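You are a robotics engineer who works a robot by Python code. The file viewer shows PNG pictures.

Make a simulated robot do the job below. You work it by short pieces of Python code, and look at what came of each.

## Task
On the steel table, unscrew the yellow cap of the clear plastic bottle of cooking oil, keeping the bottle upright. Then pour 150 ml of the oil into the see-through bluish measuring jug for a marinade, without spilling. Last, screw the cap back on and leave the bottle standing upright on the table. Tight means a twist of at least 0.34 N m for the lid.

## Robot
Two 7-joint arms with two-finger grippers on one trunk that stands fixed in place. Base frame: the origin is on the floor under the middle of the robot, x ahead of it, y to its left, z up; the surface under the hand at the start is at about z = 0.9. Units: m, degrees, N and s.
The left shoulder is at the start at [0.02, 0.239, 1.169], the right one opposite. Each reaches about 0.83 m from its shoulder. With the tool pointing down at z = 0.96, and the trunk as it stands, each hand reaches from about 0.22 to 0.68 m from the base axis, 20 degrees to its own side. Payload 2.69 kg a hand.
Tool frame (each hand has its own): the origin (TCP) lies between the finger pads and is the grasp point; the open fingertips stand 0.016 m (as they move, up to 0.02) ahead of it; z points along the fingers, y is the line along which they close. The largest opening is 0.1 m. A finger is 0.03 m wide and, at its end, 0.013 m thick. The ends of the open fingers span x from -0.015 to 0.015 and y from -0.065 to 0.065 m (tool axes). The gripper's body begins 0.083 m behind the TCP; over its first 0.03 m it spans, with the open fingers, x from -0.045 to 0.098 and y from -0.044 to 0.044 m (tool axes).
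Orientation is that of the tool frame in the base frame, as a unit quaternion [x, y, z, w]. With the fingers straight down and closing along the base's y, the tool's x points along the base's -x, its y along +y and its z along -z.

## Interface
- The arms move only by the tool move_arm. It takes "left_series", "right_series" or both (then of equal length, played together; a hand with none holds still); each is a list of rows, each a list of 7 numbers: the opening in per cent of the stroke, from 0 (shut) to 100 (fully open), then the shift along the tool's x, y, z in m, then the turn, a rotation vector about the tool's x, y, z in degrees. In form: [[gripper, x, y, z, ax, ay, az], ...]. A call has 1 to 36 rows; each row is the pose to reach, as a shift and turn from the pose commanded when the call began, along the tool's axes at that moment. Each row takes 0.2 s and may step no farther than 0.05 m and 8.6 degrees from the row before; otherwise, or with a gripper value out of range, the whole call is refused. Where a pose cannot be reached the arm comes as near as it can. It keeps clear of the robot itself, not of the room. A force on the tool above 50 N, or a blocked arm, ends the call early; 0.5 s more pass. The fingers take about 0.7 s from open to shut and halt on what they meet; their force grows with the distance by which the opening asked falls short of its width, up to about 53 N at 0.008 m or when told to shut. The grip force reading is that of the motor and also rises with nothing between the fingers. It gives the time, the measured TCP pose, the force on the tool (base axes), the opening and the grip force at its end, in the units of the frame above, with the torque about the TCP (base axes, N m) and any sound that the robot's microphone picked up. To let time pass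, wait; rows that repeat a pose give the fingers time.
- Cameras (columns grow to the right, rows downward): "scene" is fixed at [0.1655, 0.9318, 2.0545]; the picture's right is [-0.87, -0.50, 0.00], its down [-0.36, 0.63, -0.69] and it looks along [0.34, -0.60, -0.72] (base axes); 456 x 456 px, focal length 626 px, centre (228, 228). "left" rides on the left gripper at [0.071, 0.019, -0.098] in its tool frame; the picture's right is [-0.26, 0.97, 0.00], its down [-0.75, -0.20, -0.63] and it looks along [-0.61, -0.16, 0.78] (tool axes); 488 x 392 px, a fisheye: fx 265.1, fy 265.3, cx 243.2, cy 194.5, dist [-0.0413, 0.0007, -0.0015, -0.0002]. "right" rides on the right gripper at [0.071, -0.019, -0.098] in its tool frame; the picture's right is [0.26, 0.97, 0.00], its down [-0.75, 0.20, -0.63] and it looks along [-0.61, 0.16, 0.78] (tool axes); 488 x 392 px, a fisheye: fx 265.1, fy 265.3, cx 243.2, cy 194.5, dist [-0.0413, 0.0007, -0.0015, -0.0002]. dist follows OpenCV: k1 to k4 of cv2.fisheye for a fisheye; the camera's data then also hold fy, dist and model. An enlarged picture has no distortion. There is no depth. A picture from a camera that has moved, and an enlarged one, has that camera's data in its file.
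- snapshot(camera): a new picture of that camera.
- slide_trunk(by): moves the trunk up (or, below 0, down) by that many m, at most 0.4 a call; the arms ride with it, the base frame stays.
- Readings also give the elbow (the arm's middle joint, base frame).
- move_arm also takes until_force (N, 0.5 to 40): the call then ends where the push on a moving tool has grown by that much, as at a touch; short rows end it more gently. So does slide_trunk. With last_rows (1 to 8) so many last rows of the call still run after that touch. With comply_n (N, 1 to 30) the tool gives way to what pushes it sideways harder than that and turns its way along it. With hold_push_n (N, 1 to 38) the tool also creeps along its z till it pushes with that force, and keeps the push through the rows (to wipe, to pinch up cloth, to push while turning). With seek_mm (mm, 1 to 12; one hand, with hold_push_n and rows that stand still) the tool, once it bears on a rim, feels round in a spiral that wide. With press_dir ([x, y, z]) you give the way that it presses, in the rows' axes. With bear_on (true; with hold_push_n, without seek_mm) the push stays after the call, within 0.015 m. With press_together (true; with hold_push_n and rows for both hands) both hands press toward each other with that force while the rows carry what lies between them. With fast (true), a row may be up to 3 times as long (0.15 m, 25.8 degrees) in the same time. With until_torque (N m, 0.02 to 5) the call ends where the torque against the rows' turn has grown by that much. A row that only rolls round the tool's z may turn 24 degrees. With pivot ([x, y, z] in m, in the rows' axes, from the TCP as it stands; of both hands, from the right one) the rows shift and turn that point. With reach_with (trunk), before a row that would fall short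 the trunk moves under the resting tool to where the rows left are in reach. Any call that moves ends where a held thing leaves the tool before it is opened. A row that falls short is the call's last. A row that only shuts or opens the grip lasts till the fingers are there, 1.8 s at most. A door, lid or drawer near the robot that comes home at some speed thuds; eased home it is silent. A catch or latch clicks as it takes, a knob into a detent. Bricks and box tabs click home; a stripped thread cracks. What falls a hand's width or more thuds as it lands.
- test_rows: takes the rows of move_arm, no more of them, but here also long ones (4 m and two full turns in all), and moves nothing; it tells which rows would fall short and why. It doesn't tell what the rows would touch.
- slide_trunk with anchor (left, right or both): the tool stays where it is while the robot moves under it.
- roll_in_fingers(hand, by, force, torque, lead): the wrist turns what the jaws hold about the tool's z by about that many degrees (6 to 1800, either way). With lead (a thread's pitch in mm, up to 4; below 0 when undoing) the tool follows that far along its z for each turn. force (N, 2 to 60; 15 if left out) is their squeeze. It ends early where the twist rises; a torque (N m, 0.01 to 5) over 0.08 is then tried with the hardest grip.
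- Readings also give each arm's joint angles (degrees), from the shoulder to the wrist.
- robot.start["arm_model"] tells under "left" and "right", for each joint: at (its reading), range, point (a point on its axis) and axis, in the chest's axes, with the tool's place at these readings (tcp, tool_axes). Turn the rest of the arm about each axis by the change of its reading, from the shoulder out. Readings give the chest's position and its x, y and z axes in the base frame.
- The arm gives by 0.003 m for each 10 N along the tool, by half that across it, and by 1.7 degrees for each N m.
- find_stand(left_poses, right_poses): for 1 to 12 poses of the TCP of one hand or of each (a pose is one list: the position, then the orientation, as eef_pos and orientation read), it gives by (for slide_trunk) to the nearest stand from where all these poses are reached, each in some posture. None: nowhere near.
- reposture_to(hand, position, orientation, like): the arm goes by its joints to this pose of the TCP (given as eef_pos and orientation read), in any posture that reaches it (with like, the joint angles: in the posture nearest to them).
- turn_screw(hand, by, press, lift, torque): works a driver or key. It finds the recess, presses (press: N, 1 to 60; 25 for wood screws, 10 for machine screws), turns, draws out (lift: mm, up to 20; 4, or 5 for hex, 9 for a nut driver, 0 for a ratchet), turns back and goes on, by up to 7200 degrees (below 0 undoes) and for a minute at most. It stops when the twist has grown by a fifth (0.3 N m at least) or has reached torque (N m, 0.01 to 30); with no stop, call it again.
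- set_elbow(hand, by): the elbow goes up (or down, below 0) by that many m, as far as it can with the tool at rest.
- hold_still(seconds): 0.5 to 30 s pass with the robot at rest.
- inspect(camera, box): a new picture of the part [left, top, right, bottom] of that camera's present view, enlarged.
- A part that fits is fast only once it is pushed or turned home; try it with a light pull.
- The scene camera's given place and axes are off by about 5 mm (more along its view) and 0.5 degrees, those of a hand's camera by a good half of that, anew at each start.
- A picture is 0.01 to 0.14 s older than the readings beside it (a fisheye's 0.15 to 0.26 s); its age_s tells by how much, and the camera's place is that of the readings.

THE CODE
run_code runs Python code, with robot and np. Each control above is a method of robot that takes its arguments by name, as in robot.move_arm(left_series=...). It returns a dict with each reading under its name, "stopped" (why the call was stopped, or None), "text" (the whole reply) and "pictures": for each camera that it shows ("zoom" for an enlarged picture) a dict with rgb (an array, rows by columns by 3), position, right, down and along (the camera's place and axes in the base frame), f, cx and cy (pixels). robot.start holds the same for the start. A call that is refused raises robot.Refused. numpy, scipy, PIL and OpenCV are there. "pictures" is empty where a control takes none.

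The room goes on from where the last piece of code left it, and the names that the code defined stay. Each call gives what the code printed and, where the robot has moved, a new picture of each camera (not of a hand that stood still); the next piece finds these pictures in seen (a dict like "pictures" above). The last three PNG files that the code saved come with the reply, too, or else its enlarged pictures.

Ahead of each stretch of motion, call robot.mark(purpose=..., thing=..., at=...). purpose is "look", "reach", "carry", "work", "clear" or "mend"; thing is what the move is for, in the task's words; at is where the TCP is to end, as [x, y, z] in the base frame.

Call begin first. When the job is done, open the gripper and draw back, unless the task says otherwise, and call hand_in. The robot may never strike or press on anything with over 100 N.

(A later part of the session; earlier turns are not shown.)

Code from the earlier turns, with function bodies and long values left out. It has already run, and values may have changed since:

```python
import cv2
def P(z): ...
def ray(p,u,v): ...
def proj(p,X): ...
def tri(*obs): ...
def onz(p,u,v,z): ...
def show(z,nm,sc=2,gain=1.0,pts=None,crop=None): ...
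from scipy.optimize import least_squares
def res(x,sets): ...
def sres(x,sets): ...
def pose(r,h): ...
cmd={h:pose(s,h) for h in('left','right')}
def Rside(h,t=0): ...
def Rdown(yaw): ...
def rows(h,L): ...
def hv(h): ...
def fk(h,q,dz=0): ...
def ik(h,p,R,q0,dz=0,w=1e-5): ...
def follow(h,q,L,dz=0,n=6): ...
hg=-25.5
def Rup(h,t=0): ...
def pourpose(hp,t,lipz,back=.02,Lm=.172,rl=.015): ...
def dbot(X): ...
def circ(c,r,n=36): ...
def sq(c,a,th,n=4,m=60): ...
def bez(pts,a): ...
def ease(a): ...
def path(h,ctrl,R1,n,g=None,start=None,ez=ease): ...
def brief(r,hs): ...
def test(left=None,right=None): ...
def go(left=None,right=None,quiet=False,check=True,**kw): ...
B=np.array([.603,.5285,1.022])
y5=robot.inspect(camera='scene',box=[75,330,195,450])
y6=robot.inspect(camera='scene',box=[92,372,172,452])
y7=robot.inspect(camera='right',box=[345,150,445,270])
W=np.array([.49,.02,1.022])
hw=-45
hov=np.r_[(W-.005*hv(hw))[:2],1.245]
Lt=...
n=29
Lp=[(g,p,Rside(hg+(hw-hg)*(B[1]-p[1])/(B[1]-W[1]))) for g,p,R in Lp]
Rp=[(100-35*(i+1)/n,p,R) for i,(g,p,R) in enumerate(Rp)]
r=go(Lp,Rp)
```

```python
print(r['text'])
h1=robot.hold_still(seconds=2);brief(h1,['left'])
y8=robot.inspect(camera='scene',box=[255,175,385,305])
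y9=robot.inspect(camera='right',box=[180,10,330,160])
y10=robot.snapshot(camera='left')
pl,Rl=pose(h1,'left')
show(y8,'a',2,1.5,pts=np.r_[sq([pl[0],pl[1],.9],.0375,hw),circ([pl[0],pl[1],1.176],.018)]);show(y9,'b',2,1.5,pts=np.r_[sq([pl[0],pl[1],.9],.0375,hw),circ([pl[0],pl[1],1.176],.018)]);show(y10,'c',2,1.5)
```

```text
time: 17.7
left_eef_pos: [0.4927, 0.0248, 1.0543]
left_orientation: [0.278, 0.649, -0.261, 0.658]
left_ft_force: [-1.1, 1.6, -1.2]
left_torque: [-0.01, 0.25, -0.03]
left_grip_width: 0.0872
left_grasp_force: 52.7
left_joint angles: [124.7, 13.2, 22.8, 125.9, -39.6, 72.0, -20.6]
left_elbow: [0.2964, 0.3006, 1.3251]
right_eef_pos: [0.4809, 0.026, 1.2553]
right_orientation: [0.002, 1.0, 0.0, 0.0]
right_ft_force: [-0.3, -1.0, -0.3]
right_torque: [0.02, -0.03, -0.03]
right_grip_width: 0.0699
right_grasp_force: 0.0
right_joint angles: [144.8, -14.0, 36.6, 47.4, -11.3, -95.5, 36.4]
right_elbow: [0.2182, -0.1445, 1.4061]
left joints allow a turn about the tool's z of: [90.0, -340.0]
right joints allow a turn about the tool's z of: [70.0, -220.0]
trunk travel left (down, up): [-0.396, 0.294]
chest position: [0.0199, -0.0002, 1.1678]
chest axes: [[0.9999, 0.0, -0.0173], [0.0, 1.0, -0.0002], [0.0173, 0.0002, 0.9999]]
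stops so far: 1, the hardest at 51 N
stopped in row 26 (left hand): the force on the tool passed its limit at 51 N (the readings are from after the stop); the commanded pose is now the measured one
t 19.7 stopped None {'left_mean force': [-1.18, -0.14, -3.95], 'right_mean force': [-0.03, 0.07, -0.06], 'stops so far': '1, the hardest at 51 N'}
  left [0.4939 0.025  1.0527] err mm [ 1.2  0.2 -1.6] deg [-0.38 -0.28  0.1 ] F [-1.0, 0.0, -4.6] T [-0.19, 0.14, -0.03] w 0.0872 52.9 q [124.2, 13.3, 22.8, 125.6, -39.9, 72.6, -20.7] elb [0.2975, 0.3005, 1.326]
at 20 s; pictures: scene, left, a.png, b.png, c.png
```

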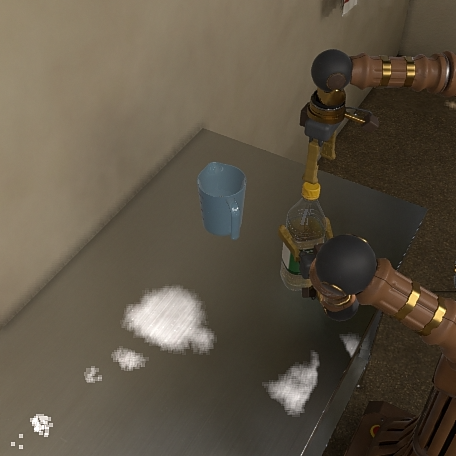

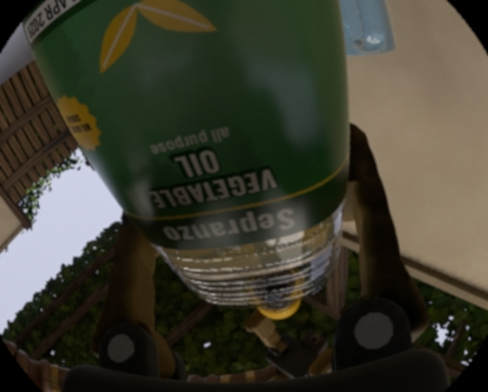

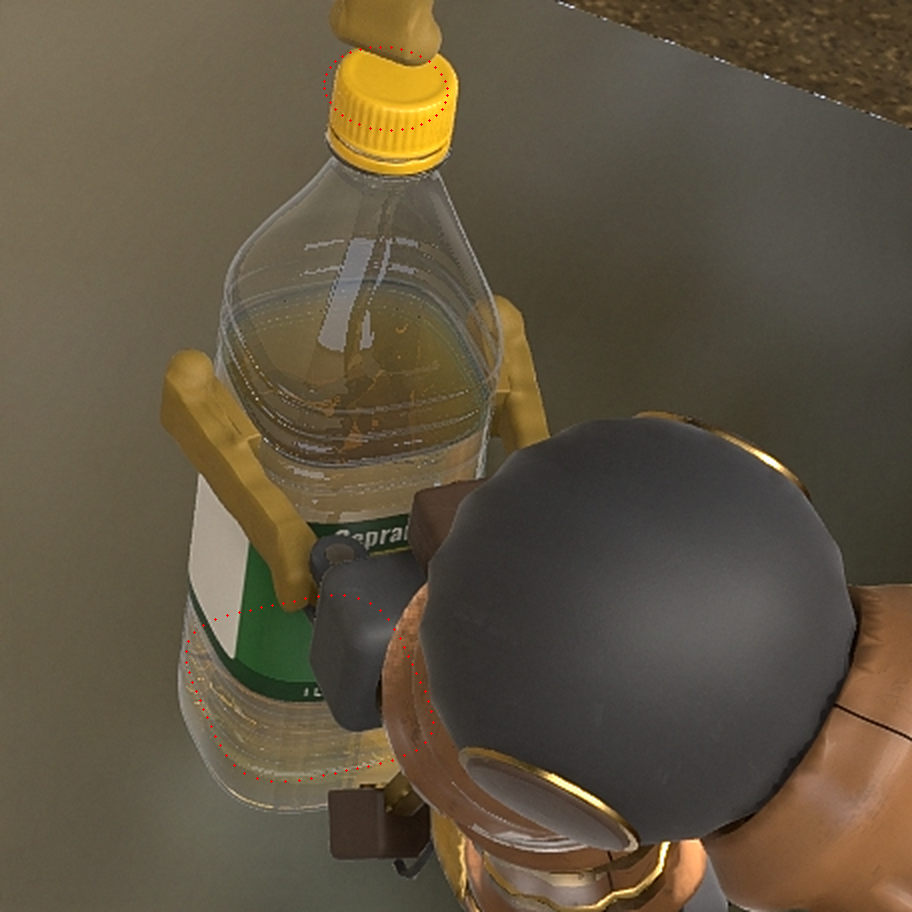

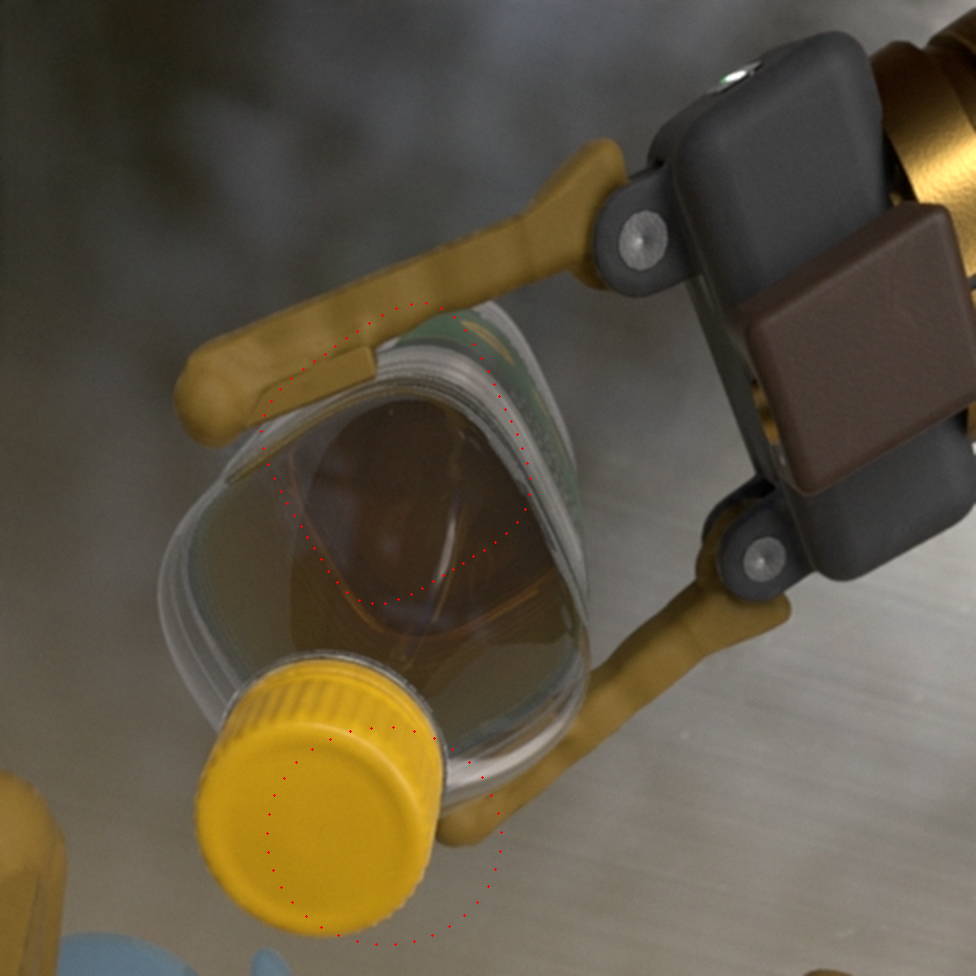

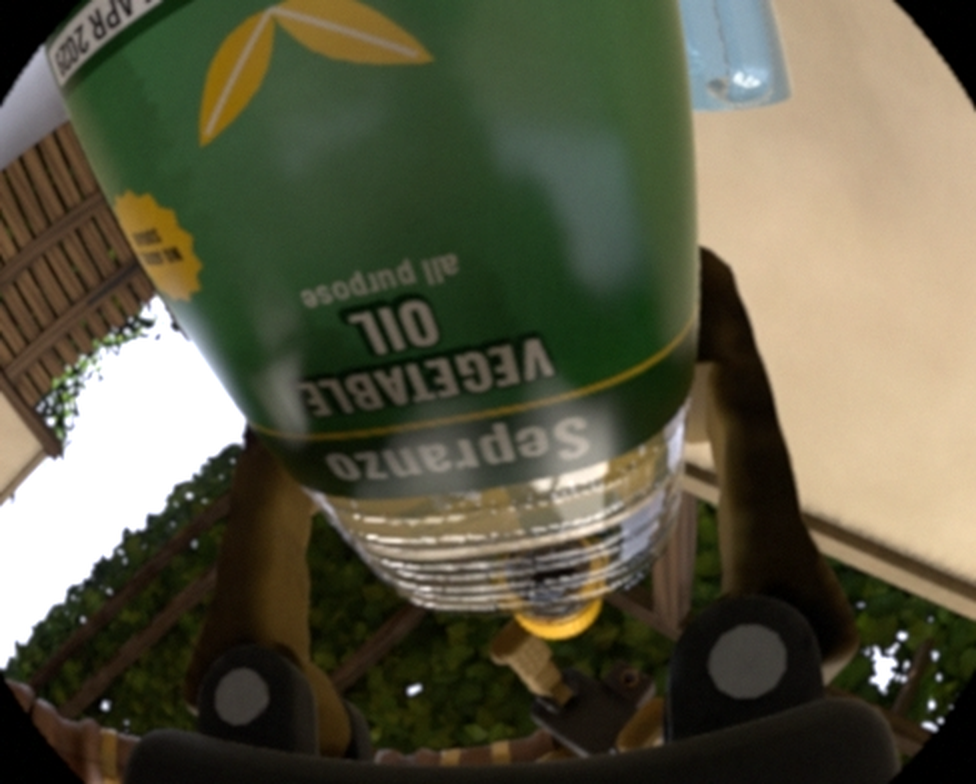

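```python
def tool(X): return Rl.inv().apply(np.array(X)-pl)
for nm,(u,v) in dict(padfront=(248,428),padrear=(378,372),kn1=(643,240),kn2=(763,560),tip1=(205,400),tip2=(462,825)).items():
    print(nm,tool(onz(y9,u/2,v/2,pl[2]+.012)))
print('cap',tri((y8,399/2,80/2),(y9,313/2,828/2)))
for (u,v) in [(158,595),(175,530),(225,478),(300,402),(400,365),(470,385),(520,460),(575,590),(590,660),(560,745),(480,795),(180,670),(215,725)]:
    print(tool(onz(y9,u/2,v/2,1.08))[1:],end=' ')
y11=robot.inspect(camera='scene',box=[268,205,344,281])
y12=robot.inspect(camera='right',box=[192,25,274,107])
y13=robot.inspect(camera='left',box=[270,130,420,320])
show(y11,'a',2,1.6);show(y12,'b',2,1.8);show(y13,'c',2,1.8)
```

```text
padfront [-0.0132 -0.0469  0.0061]
padrear [-0.0133 -0.0419 -0.0219]
kn1 [-0.0137 -0.0348 -0.0761]
kn2 [-0.012   0.0304 -0.0756]
tip1 [-0.0133 -0.0554  0.0107]
tip2 [-0.0106  0.0511  0.0104]
cap (array([0.4952, 0.0142, 1.1712]), [0.0013, 0.0013])
[-0.0322  0.0374] [-0.0404  0.0267] [-0.043   0.0124] [-0.0464 -0.0076] [-0.0419 -0.0272] [-0.0324 -0.037 ] [-0.0163 -0.0393] [ 0.0111 -0.0381] [ 0.0257 -0.0346] [ 0.0393 -0.0208] [0.0406 0.0004] [-0.0174  0.0428] [-0.0038  0.0434]
at 20 s; pictures: a.png, b.png, c.png
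```

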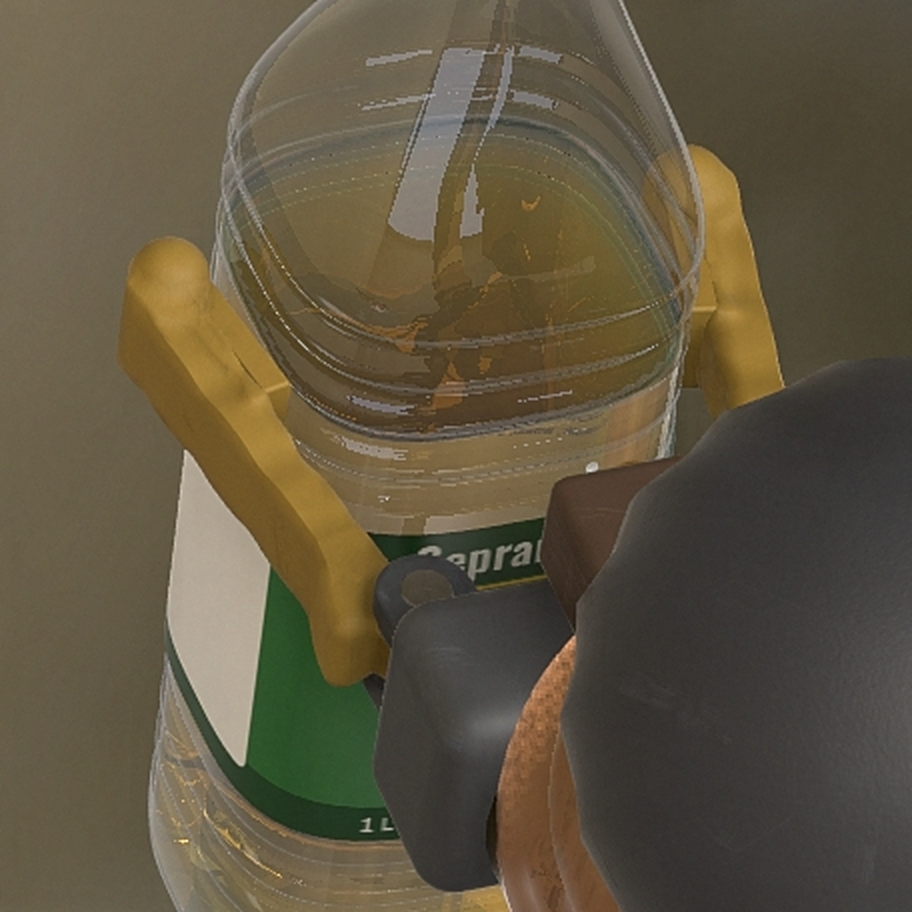

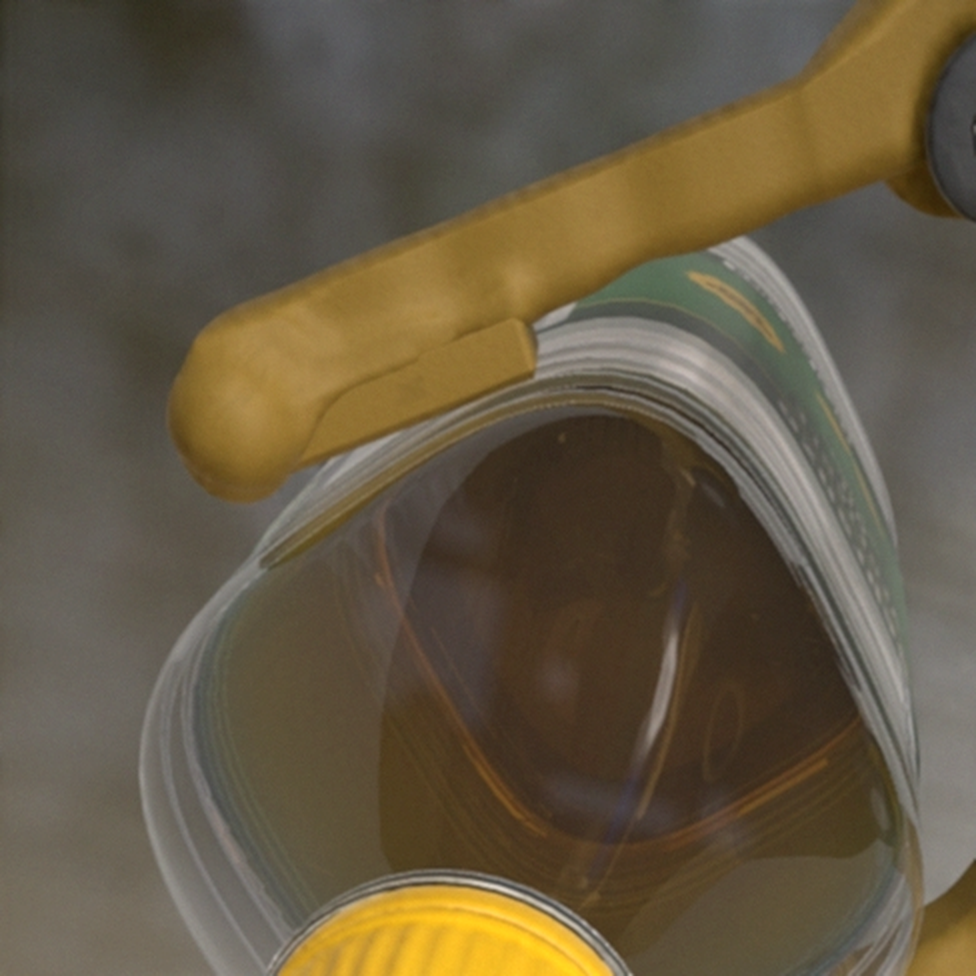

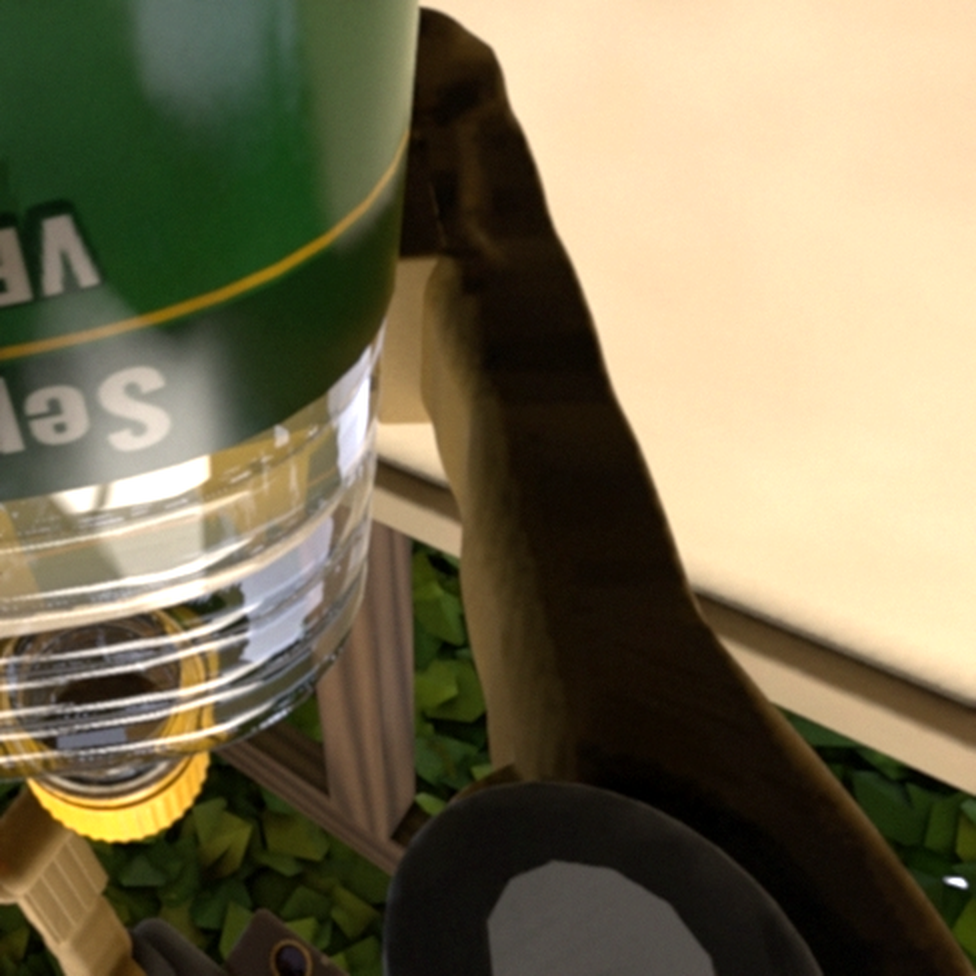

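```python
print(cmd['left'][0])
W=np.r_[(pl+.012*hv(hw))[:2],1.054]
pc,Rc=cmd['left']
robot.mark(purpose='mend',thing='bottle of cooking oil',at=W.tolist())
L=[(88,pc,Rc),(93,pc,Rc),(98,pc,Rc)]+path('left',[W],Rside(hw),5,g=98)
r=go(L)
y9=robot.inspect(camera='right',box=[180,10,330,160])
pl,Rl=pose(r,'left')
show(y9,'b',2,1.5,pts=np.r_[sq(np.r_[(pl-.022*hv(hw))[:2],1.08],.04,hw)])
```

```text
[0.4927 0.0248 1.0543]
t 22.1 stopped None {"left joints allow a turn about the tool's z of": [90.0, -340.0], 'stops so far': '1, the hardest at 51 N'}
  left [0.5036 0.0182 1.0538] err mm [ 1.2  1.7 -0.2] deg [ 0.25 -0.45  0.36] F [0.3, 0.8, 0.3] T [0.04, -0.04, -0.01] w 0.0982 1.1 q [123.8, 12.4, 23.9, 123.4, -38.6, 70.9, -19.3] elb [0.2995, 0.2966, 1.325]
at 22 s; pictures: scene, left, b.png
```

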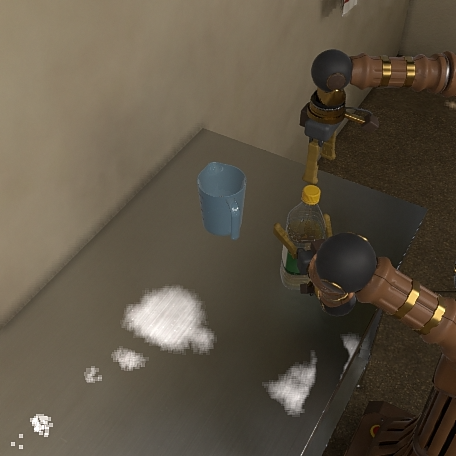

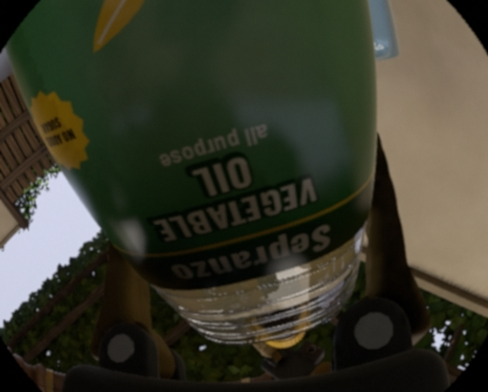

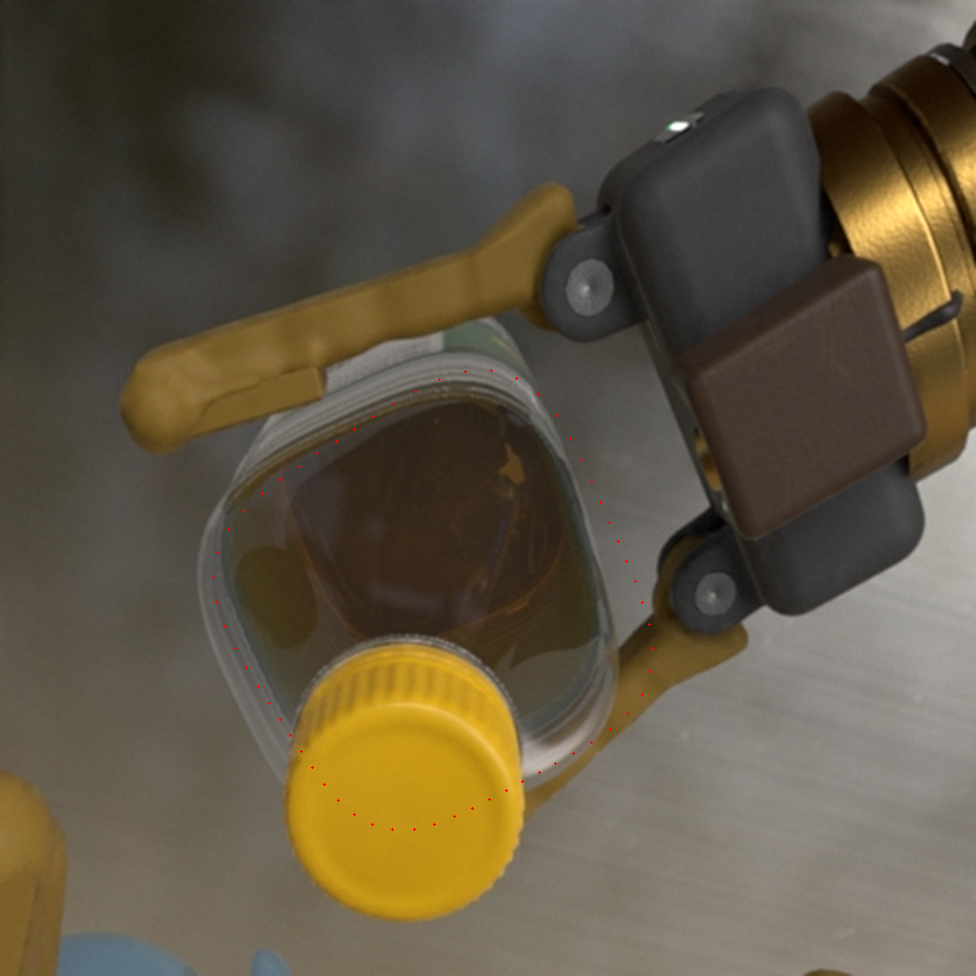

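```python
W0=W.copy();W=W+.003*hv(hw)
robot.mark(purpose='mend',thing='bottle of cooking oil',at=W.tolist())
r=go([(98,(W+W0)/2,Rside(hw))]+[(g,W,Rside(hw)) for g in (93,88,82,69,69)])
y9=robot.inspect(camera='right',box=[180,10,330,160])
y8=robot.inspect(camera='scene',box=[270,160,350,240])
pl,Rl=pose(r,'left')
show(y9,'b',2,1.5,pts=np.r_[sq(np.r_[(pl-.022*hv(hw))[:2],1.08],.04,hw)]);show(y8,'a',2,1.5)
```

```text
t 24.0 stopped None {'left_mean force': [0.45, 1.96, 3.53], 'right_mean force': [-0.13, -0.06, 0.19], "left joints allow a turn about the tool's z of": [80.0, -340.0], 'stops so far': '1, the hardest at 51 N'}
  left [0.506  0.0135 1.0547] err mm [ 1.5 -0.9  0.7] deg [ 0.08 -0.65  0.25] F [1.8, 1.7, 2.9] T [0.04, 0.04, 0.01] w 0.0932 50.4 q [123.6, 12.1, 24.3, 122.8, -38.4, 70.7, -19.2] elb [0.2992, 0.2923, 1.3212]
at 24 s; pictures: scene, left, b.png, a.png
```

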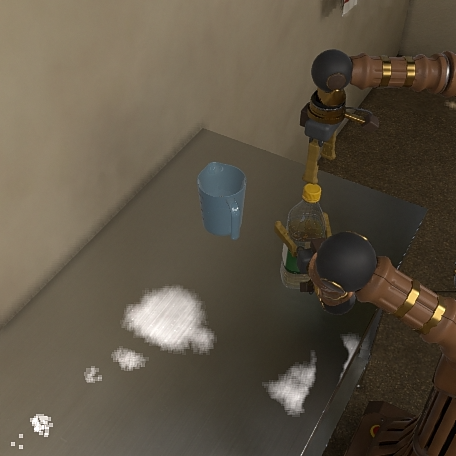

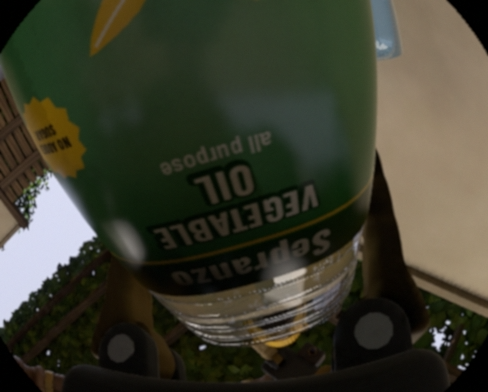

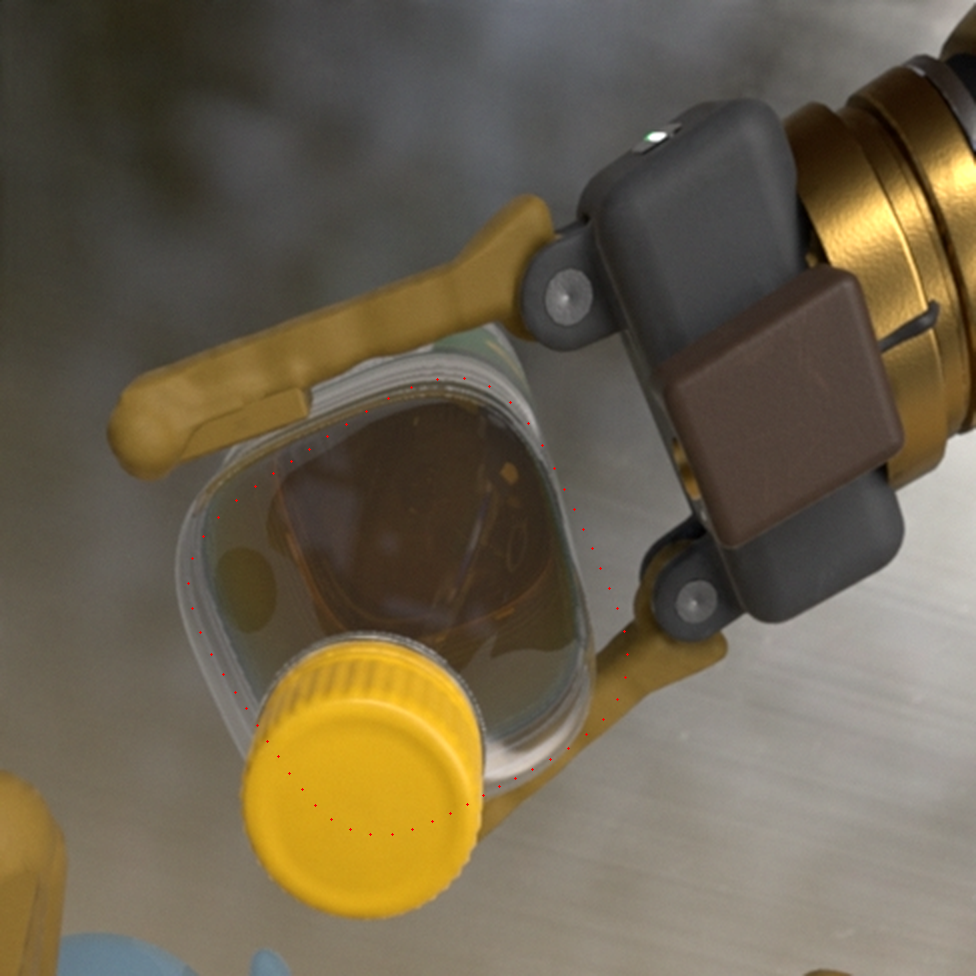

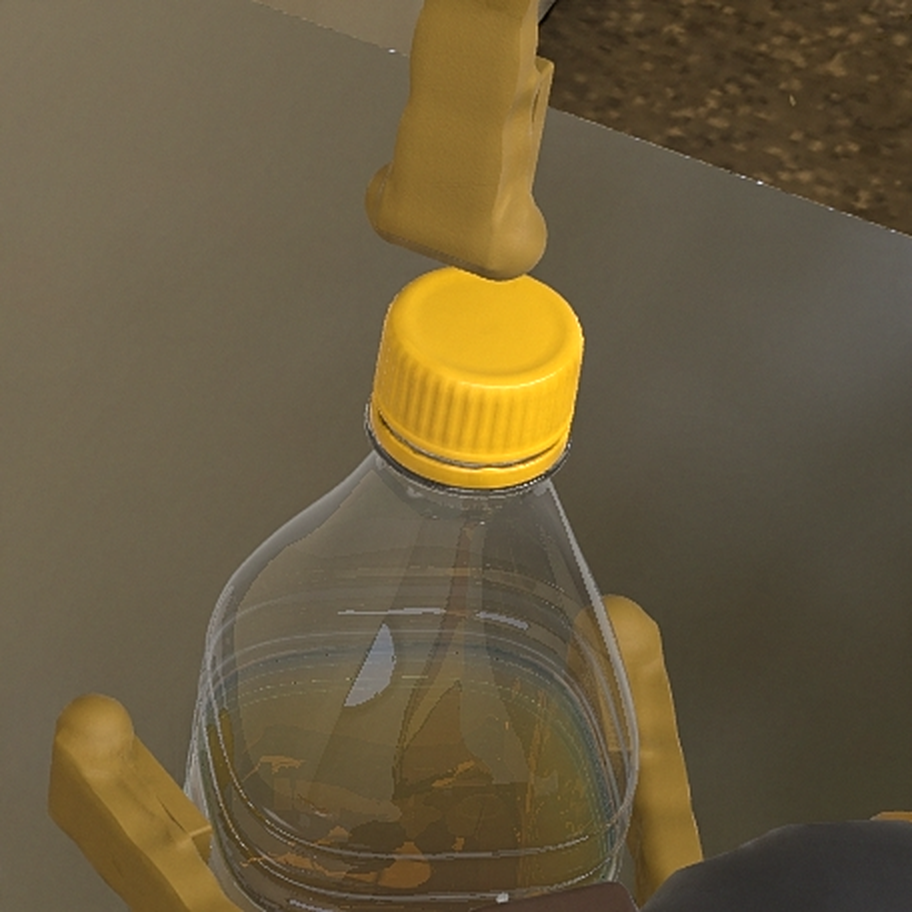

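```python
l0=robot.snapshot(camera='left')
h1=robot.hold_still(seconds=2);brief(h1,['left','right'])
l1=robot.snapshot(camera='left')
def flow(a,b):
    A=cv2.cvtColor(P(a)['rgb'],cv2.COLOR_RGB2GRAY);Bq=cv2.cvtColor(P(b)['rgb'],cv2.COLOR_RGB2GRAY);out=[]
    for (u,v,w,hh) in((222,180,34,24),(235,215,60,22),(55,135,24,30)):
        T=A[v-hh:v+hh,u-w:u+w];m=cv2.matchTemplate(Bq,T,cv2.TM_CCOEFF_NORMED);_,mx,_,(x,y)=cv2.minMaxLoc(m)
        try:
            dx=.5*(m[y,x-1]-m[y,x+1])/(m[y,x-1]-2*m[y,x]+m[y,x+1]);dy=.5*(m[y-1,x]-m[y+1,x])/(m[y-1,x]-2*m[y,x]+m[y+1,x])
        except Exception: dx=dy=0
        out.append((round(float(x+dx-(u-w)),1),round(float(y+dy-(v-hh)),1),round(mx,2)))
    return out
print(flow(l0,l1))
y9=robot.inspect(camera='right',box=[190,80,272,162])
y8=robot.inspect(camera='scene',box=[270,160,350,240])
show(y9,'b',2,1.3);show(y8,'a',2,1.3)
```

```text
t 26.0 stopped None {'left_mean force': [0.56, 2.06, 3.11], 'right_mean force': [0.07, -0.22, 0.07], 'stops so far': '1, the hardest at 51 N'}
  left [0.506  0.0135 1.0547] err mm [ 1.5 -0.9  0.7] deg [ 0.13 -0.75  0.36] F [0.2, 2.0, 2.5] T [0.03, 0.02, -0.03] w 0.0932 50.7 q [123.6, 12.1, 24.3, 122.8, -38.4, 70.7, -19.2] elb [0.2992, 0.2923, 1.3212]
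  right [0.481  0.026  1.2555] err mm [0.1 0.  0.2] deg [0. 0. 0.] F [0.5, -0.3, 0.1] T [-0.01, -0.01, -0.01] w 0.0699 0.2 q [144.8, -13.9, 36.6, 47.5, -11.3, -95.4, 36.3] elb [0.2182, -0.1445, 1.4061]
[(-0.1, -0.0, 1.0), (-0.1, 0.0, 1.0), (-0.0, 0.0, 1.0)]
at 26 s; pictures: scene, b.png, a.png
```

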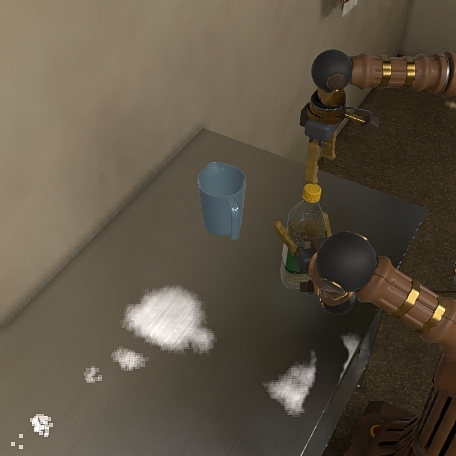

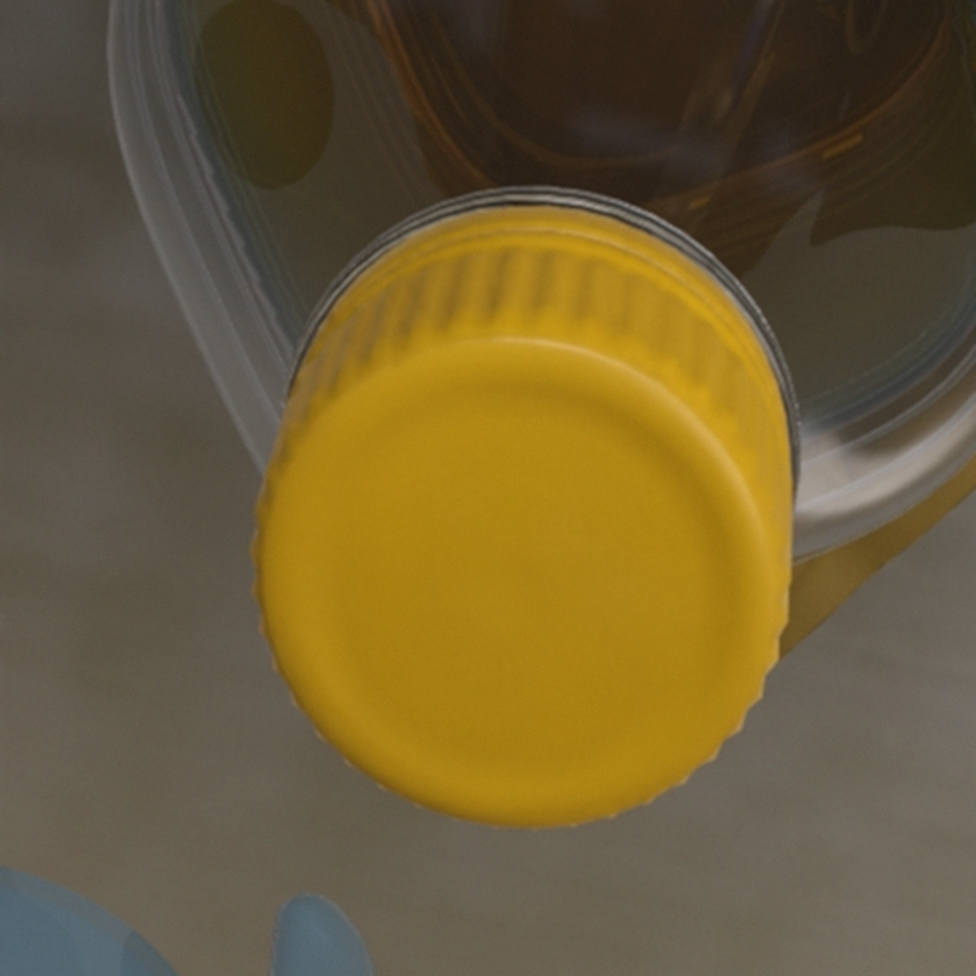

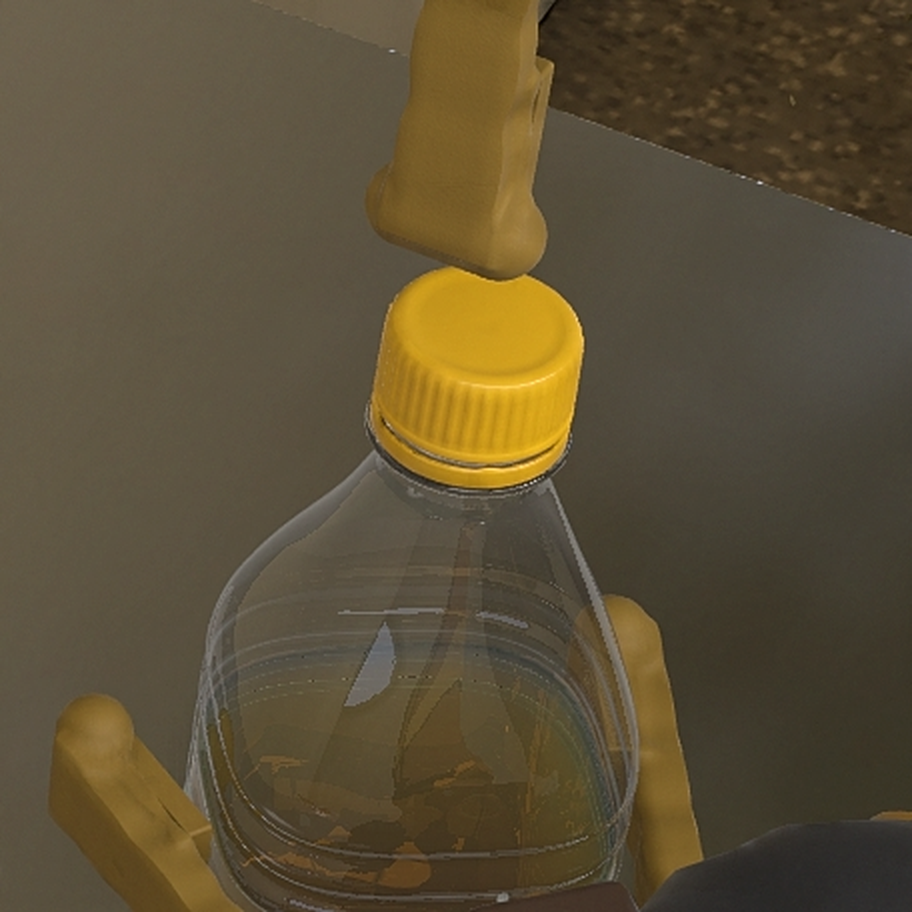

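```python
print(tri((y8,486/2,322/2),(y9,515/2,590/2)),onz(y9,515/2,590/2,1.176),onz(y8,486/2,322/2,1.176))
pts=np.array([(256,520),(254,570),(275,668),(320,738),(385,790),(460,821),(545,828),(630,810),(700,770),(755,705),(785,620)])/2
for z in(1.168,1.171,1.174):
    rr=least_squares(lambda x:res([x[0],x[1],z,x[2]],[(y9,pts)]),[.49,.02,.018]);print(z,rr.x,tool([rr.x[0],rr.x[1],z]))
C=onz(y9,515/2,590/2,1.175)+[.001,.001,0]
G=np.r_[C[:2],1.180]
robot.mark(purpose='reach',thing='yellow cap',at=G.tolist())
Rp=path('right',[G+[0,0,.045],G+[0,0,.02],G],Rdown(0),9,g=58)
r=go(right=Rp)
y9=robot.inspect(camera='right',box=[150,100,340,290])
y8=robot.inspect(camera='scene',box=[270,150,350,230])
show(y9,'b',2,1.3);show(y8,'a',2,1.3)
```

```text
(array([0.4904, 0.0204, 1.1728]), [0.0008, 0.0008]) [0.4898 0.0202 1.176 ] [0.4884 0.0241 1.176 ]
1.168 [0.4934 0.0212 0.019 ] [-0.1134 -0.0024 -0.0136]
1.171 [0.492  0.021  0.0187] [-0.1164 -0.0035 -0.0144]
1.174 [0.4907 0.0208 0.0184] [-0.1195 -0.0046 -0.0152]
t 28.9 stopped None {"right joints allow a turn about the tool's z of": [60.0, -230.0], 'stops so far': '1, the hardest at 51 N'}
  right [0.4902 0.0202 1.1791] err mm [-1.  -1.  -0.9] deg [ 0.    0.   -0.23] F [0.2, -0.4, 0.7] T [0.0, -0.01, -0.01] w 0.0579 0.0 q [143.7, -12.4, 34.9, 61.2, -12.0, -81.6, 36.9] elb [0.2229, -0.1547, 1.4033]
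at 29 s; pictures: scene, right, b.png, a.png
```

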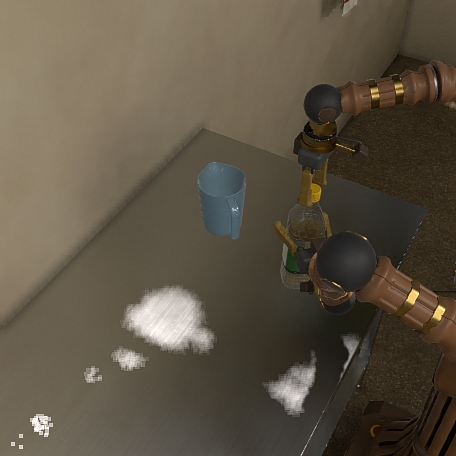

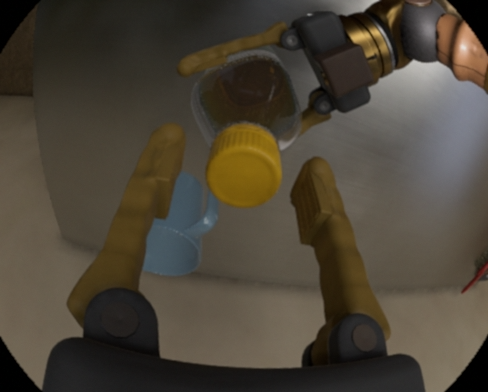

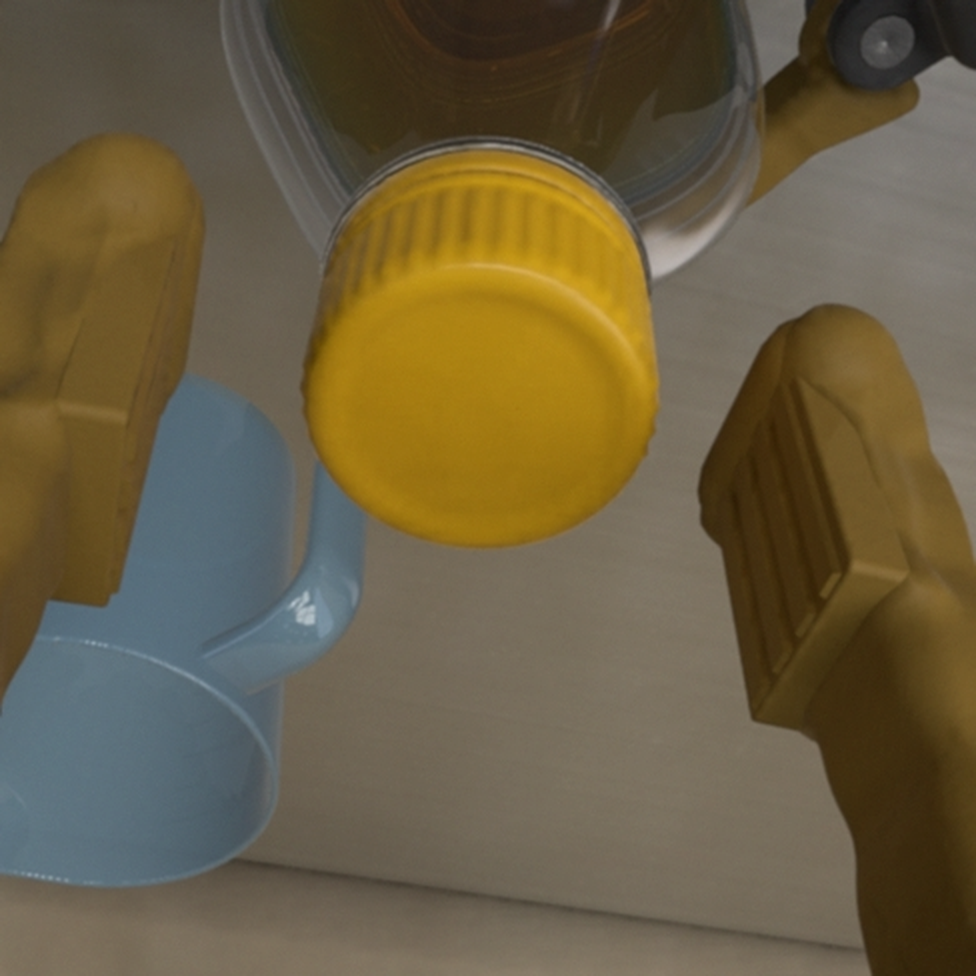

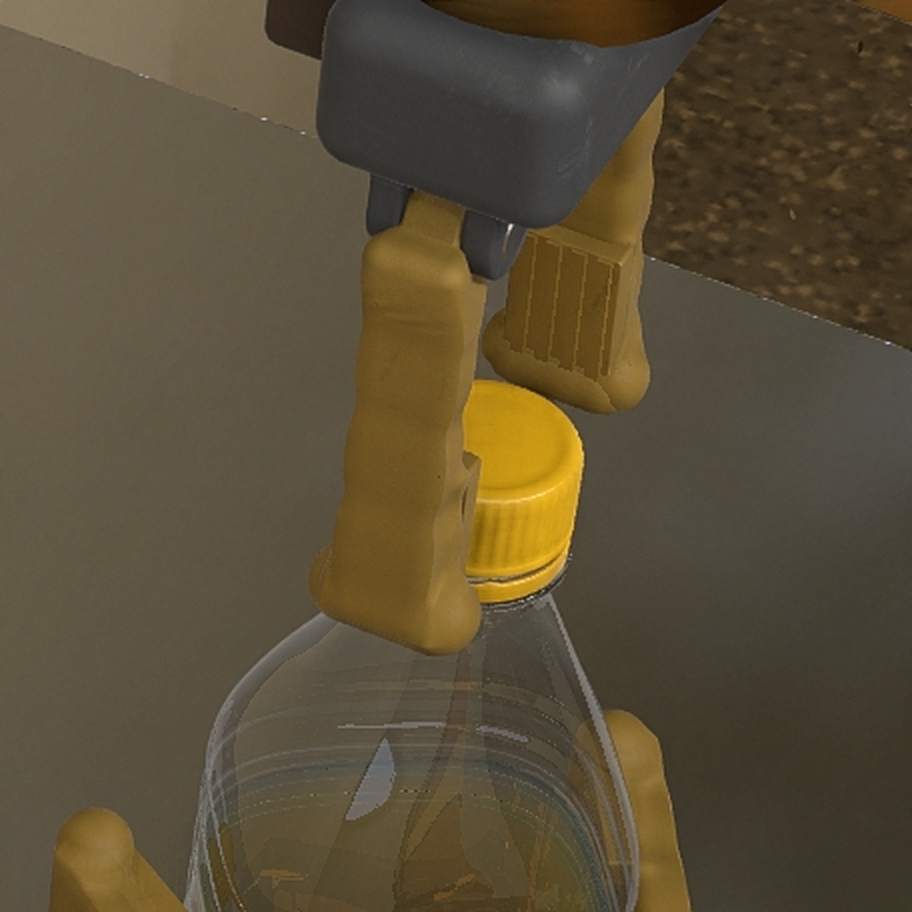

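```python
pr,Rr_=pose(r,'right')
pc4=np.array([onz(y9,u/2,v/2,pr[2]+.02)-pr for u,v in((125,420),(110,603),(850,570),(755,718))]);print(pc4,pc4.mean(0))
tb=np.array([onz(y9,u/2,v/2,pr[2]-.012)-pr for u,v in((120,205),(845,365))]);print(tb,tb.mean(0))
pts=np.array([(303,375),(305,415),(325,470),(365,512),(420,540),(480,548),(540,538),(600,508),(640,462),(658,405)])/2
for z in(1.170,1.173,1.176):
    rr=least_squares(lambda x:res([x[0],x[1],z,x[2]],[(y9,pts)]),[.49,.02,.018]);print(z,rr.x,rr.x[:2]-pr[:2])
```

```text
[[-0.0078 -0.0298  0.02  ]
 [ 0.0136 -0.0294  0.02  ]
 [-0.0077  0.0346  0.02  ]
 [ 0.0133  0.0343  0.02  ]] [0.0029 0.0024 0.02  ]
[[-0.0092 -0.0375 -0.012 ]
 [-0.0104  0.041  -0.012 ]] [-0.0098  0.0018 -0.012 ]
1.17 [0.4947 0.0237 0.0195] [0.0045 0.0035]
1.173 [0.4926 0.0231 0.019 ] [0.0024 0.0029]
1.176 [0.4905 0.0225 0.0184] [0.0003 0.0023]
at 29 s; pictures: none, as the robot has not moved
```

```python
cap_ref=robot.inspect(camera='right',box=[150,100,340,290]);G_meas=pr.copy()
robot.mark(purpose='work',thing='yellow cap',at=G.tolist())
r=robot.roll_in_fingers(hand='right',by=-900,force=40,torque=1.5,lead=-3)
print(r['text'])
l2=robot.snapshot(camera='left');print(flow(l0,l2))
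y9=robot.inspect(camera='right',box=[150,100,340,290])
y8=robot.inspect(camera='scene',box=[270,150,350,230])
show(y9,'b',2,1.3);show(y8,'a',2,1.3)
```

```text
time: 86.2
left_eef_pos: [0.5071, 0.0145, 1.0528]
left_orientation: [0.269, 0.651, -0.267, 0.657]
left_ft_force: [-1.2, -1.8, 0.2]
left_torque: [-0.03, 0.08, 0.01]
left_grip_width: 0.0933
left_grasp_force: 48.1
left_joint angles: [123.6, 12.1, 24.3, 122.8, -38.3, 70.7, -19.1]
left_elbow: [0.3013, 0.294, 1.3205]
right_eef_pos: [0.4923, 0.0228, 1.1911]
right_orientation: [0.954, 0.3, 0.002, -0.003]
right_ft_force: [0.5, 1.1, -0.2]
right_torque: [-0.02, -0.01, 0.0]
right_grip_width: 0.0357
right_grasp_force: 52.6
right_joint angles: [127.7, -0.8, 71.6, 58.8, -49.6, -94.7, -159.7]
right_elbow: [0.2808, -0.2063, 1.3568]
trunk travel left (down, up): [-0.395, 0.295]
chest position: [0.0206, 0.0003, 1.1674]
chest axes: [[0.9998, 0.0, -0.0174], [0.0, 1.0, -0.0001], [0.0174, 0.0001, 0.9998]]
stops so far: 1, the hardest at 51 N
fingers rolled: -751.0
strokes: 9
stopped: it has come off its thread and is still held
[(-5.4, -4.2, 0.98), (-4.5, -3.5, 0.96), (-0.7, -3.2, 0.96)]
at 86 s; pictures: scene, right, left, b.png, a.png
```

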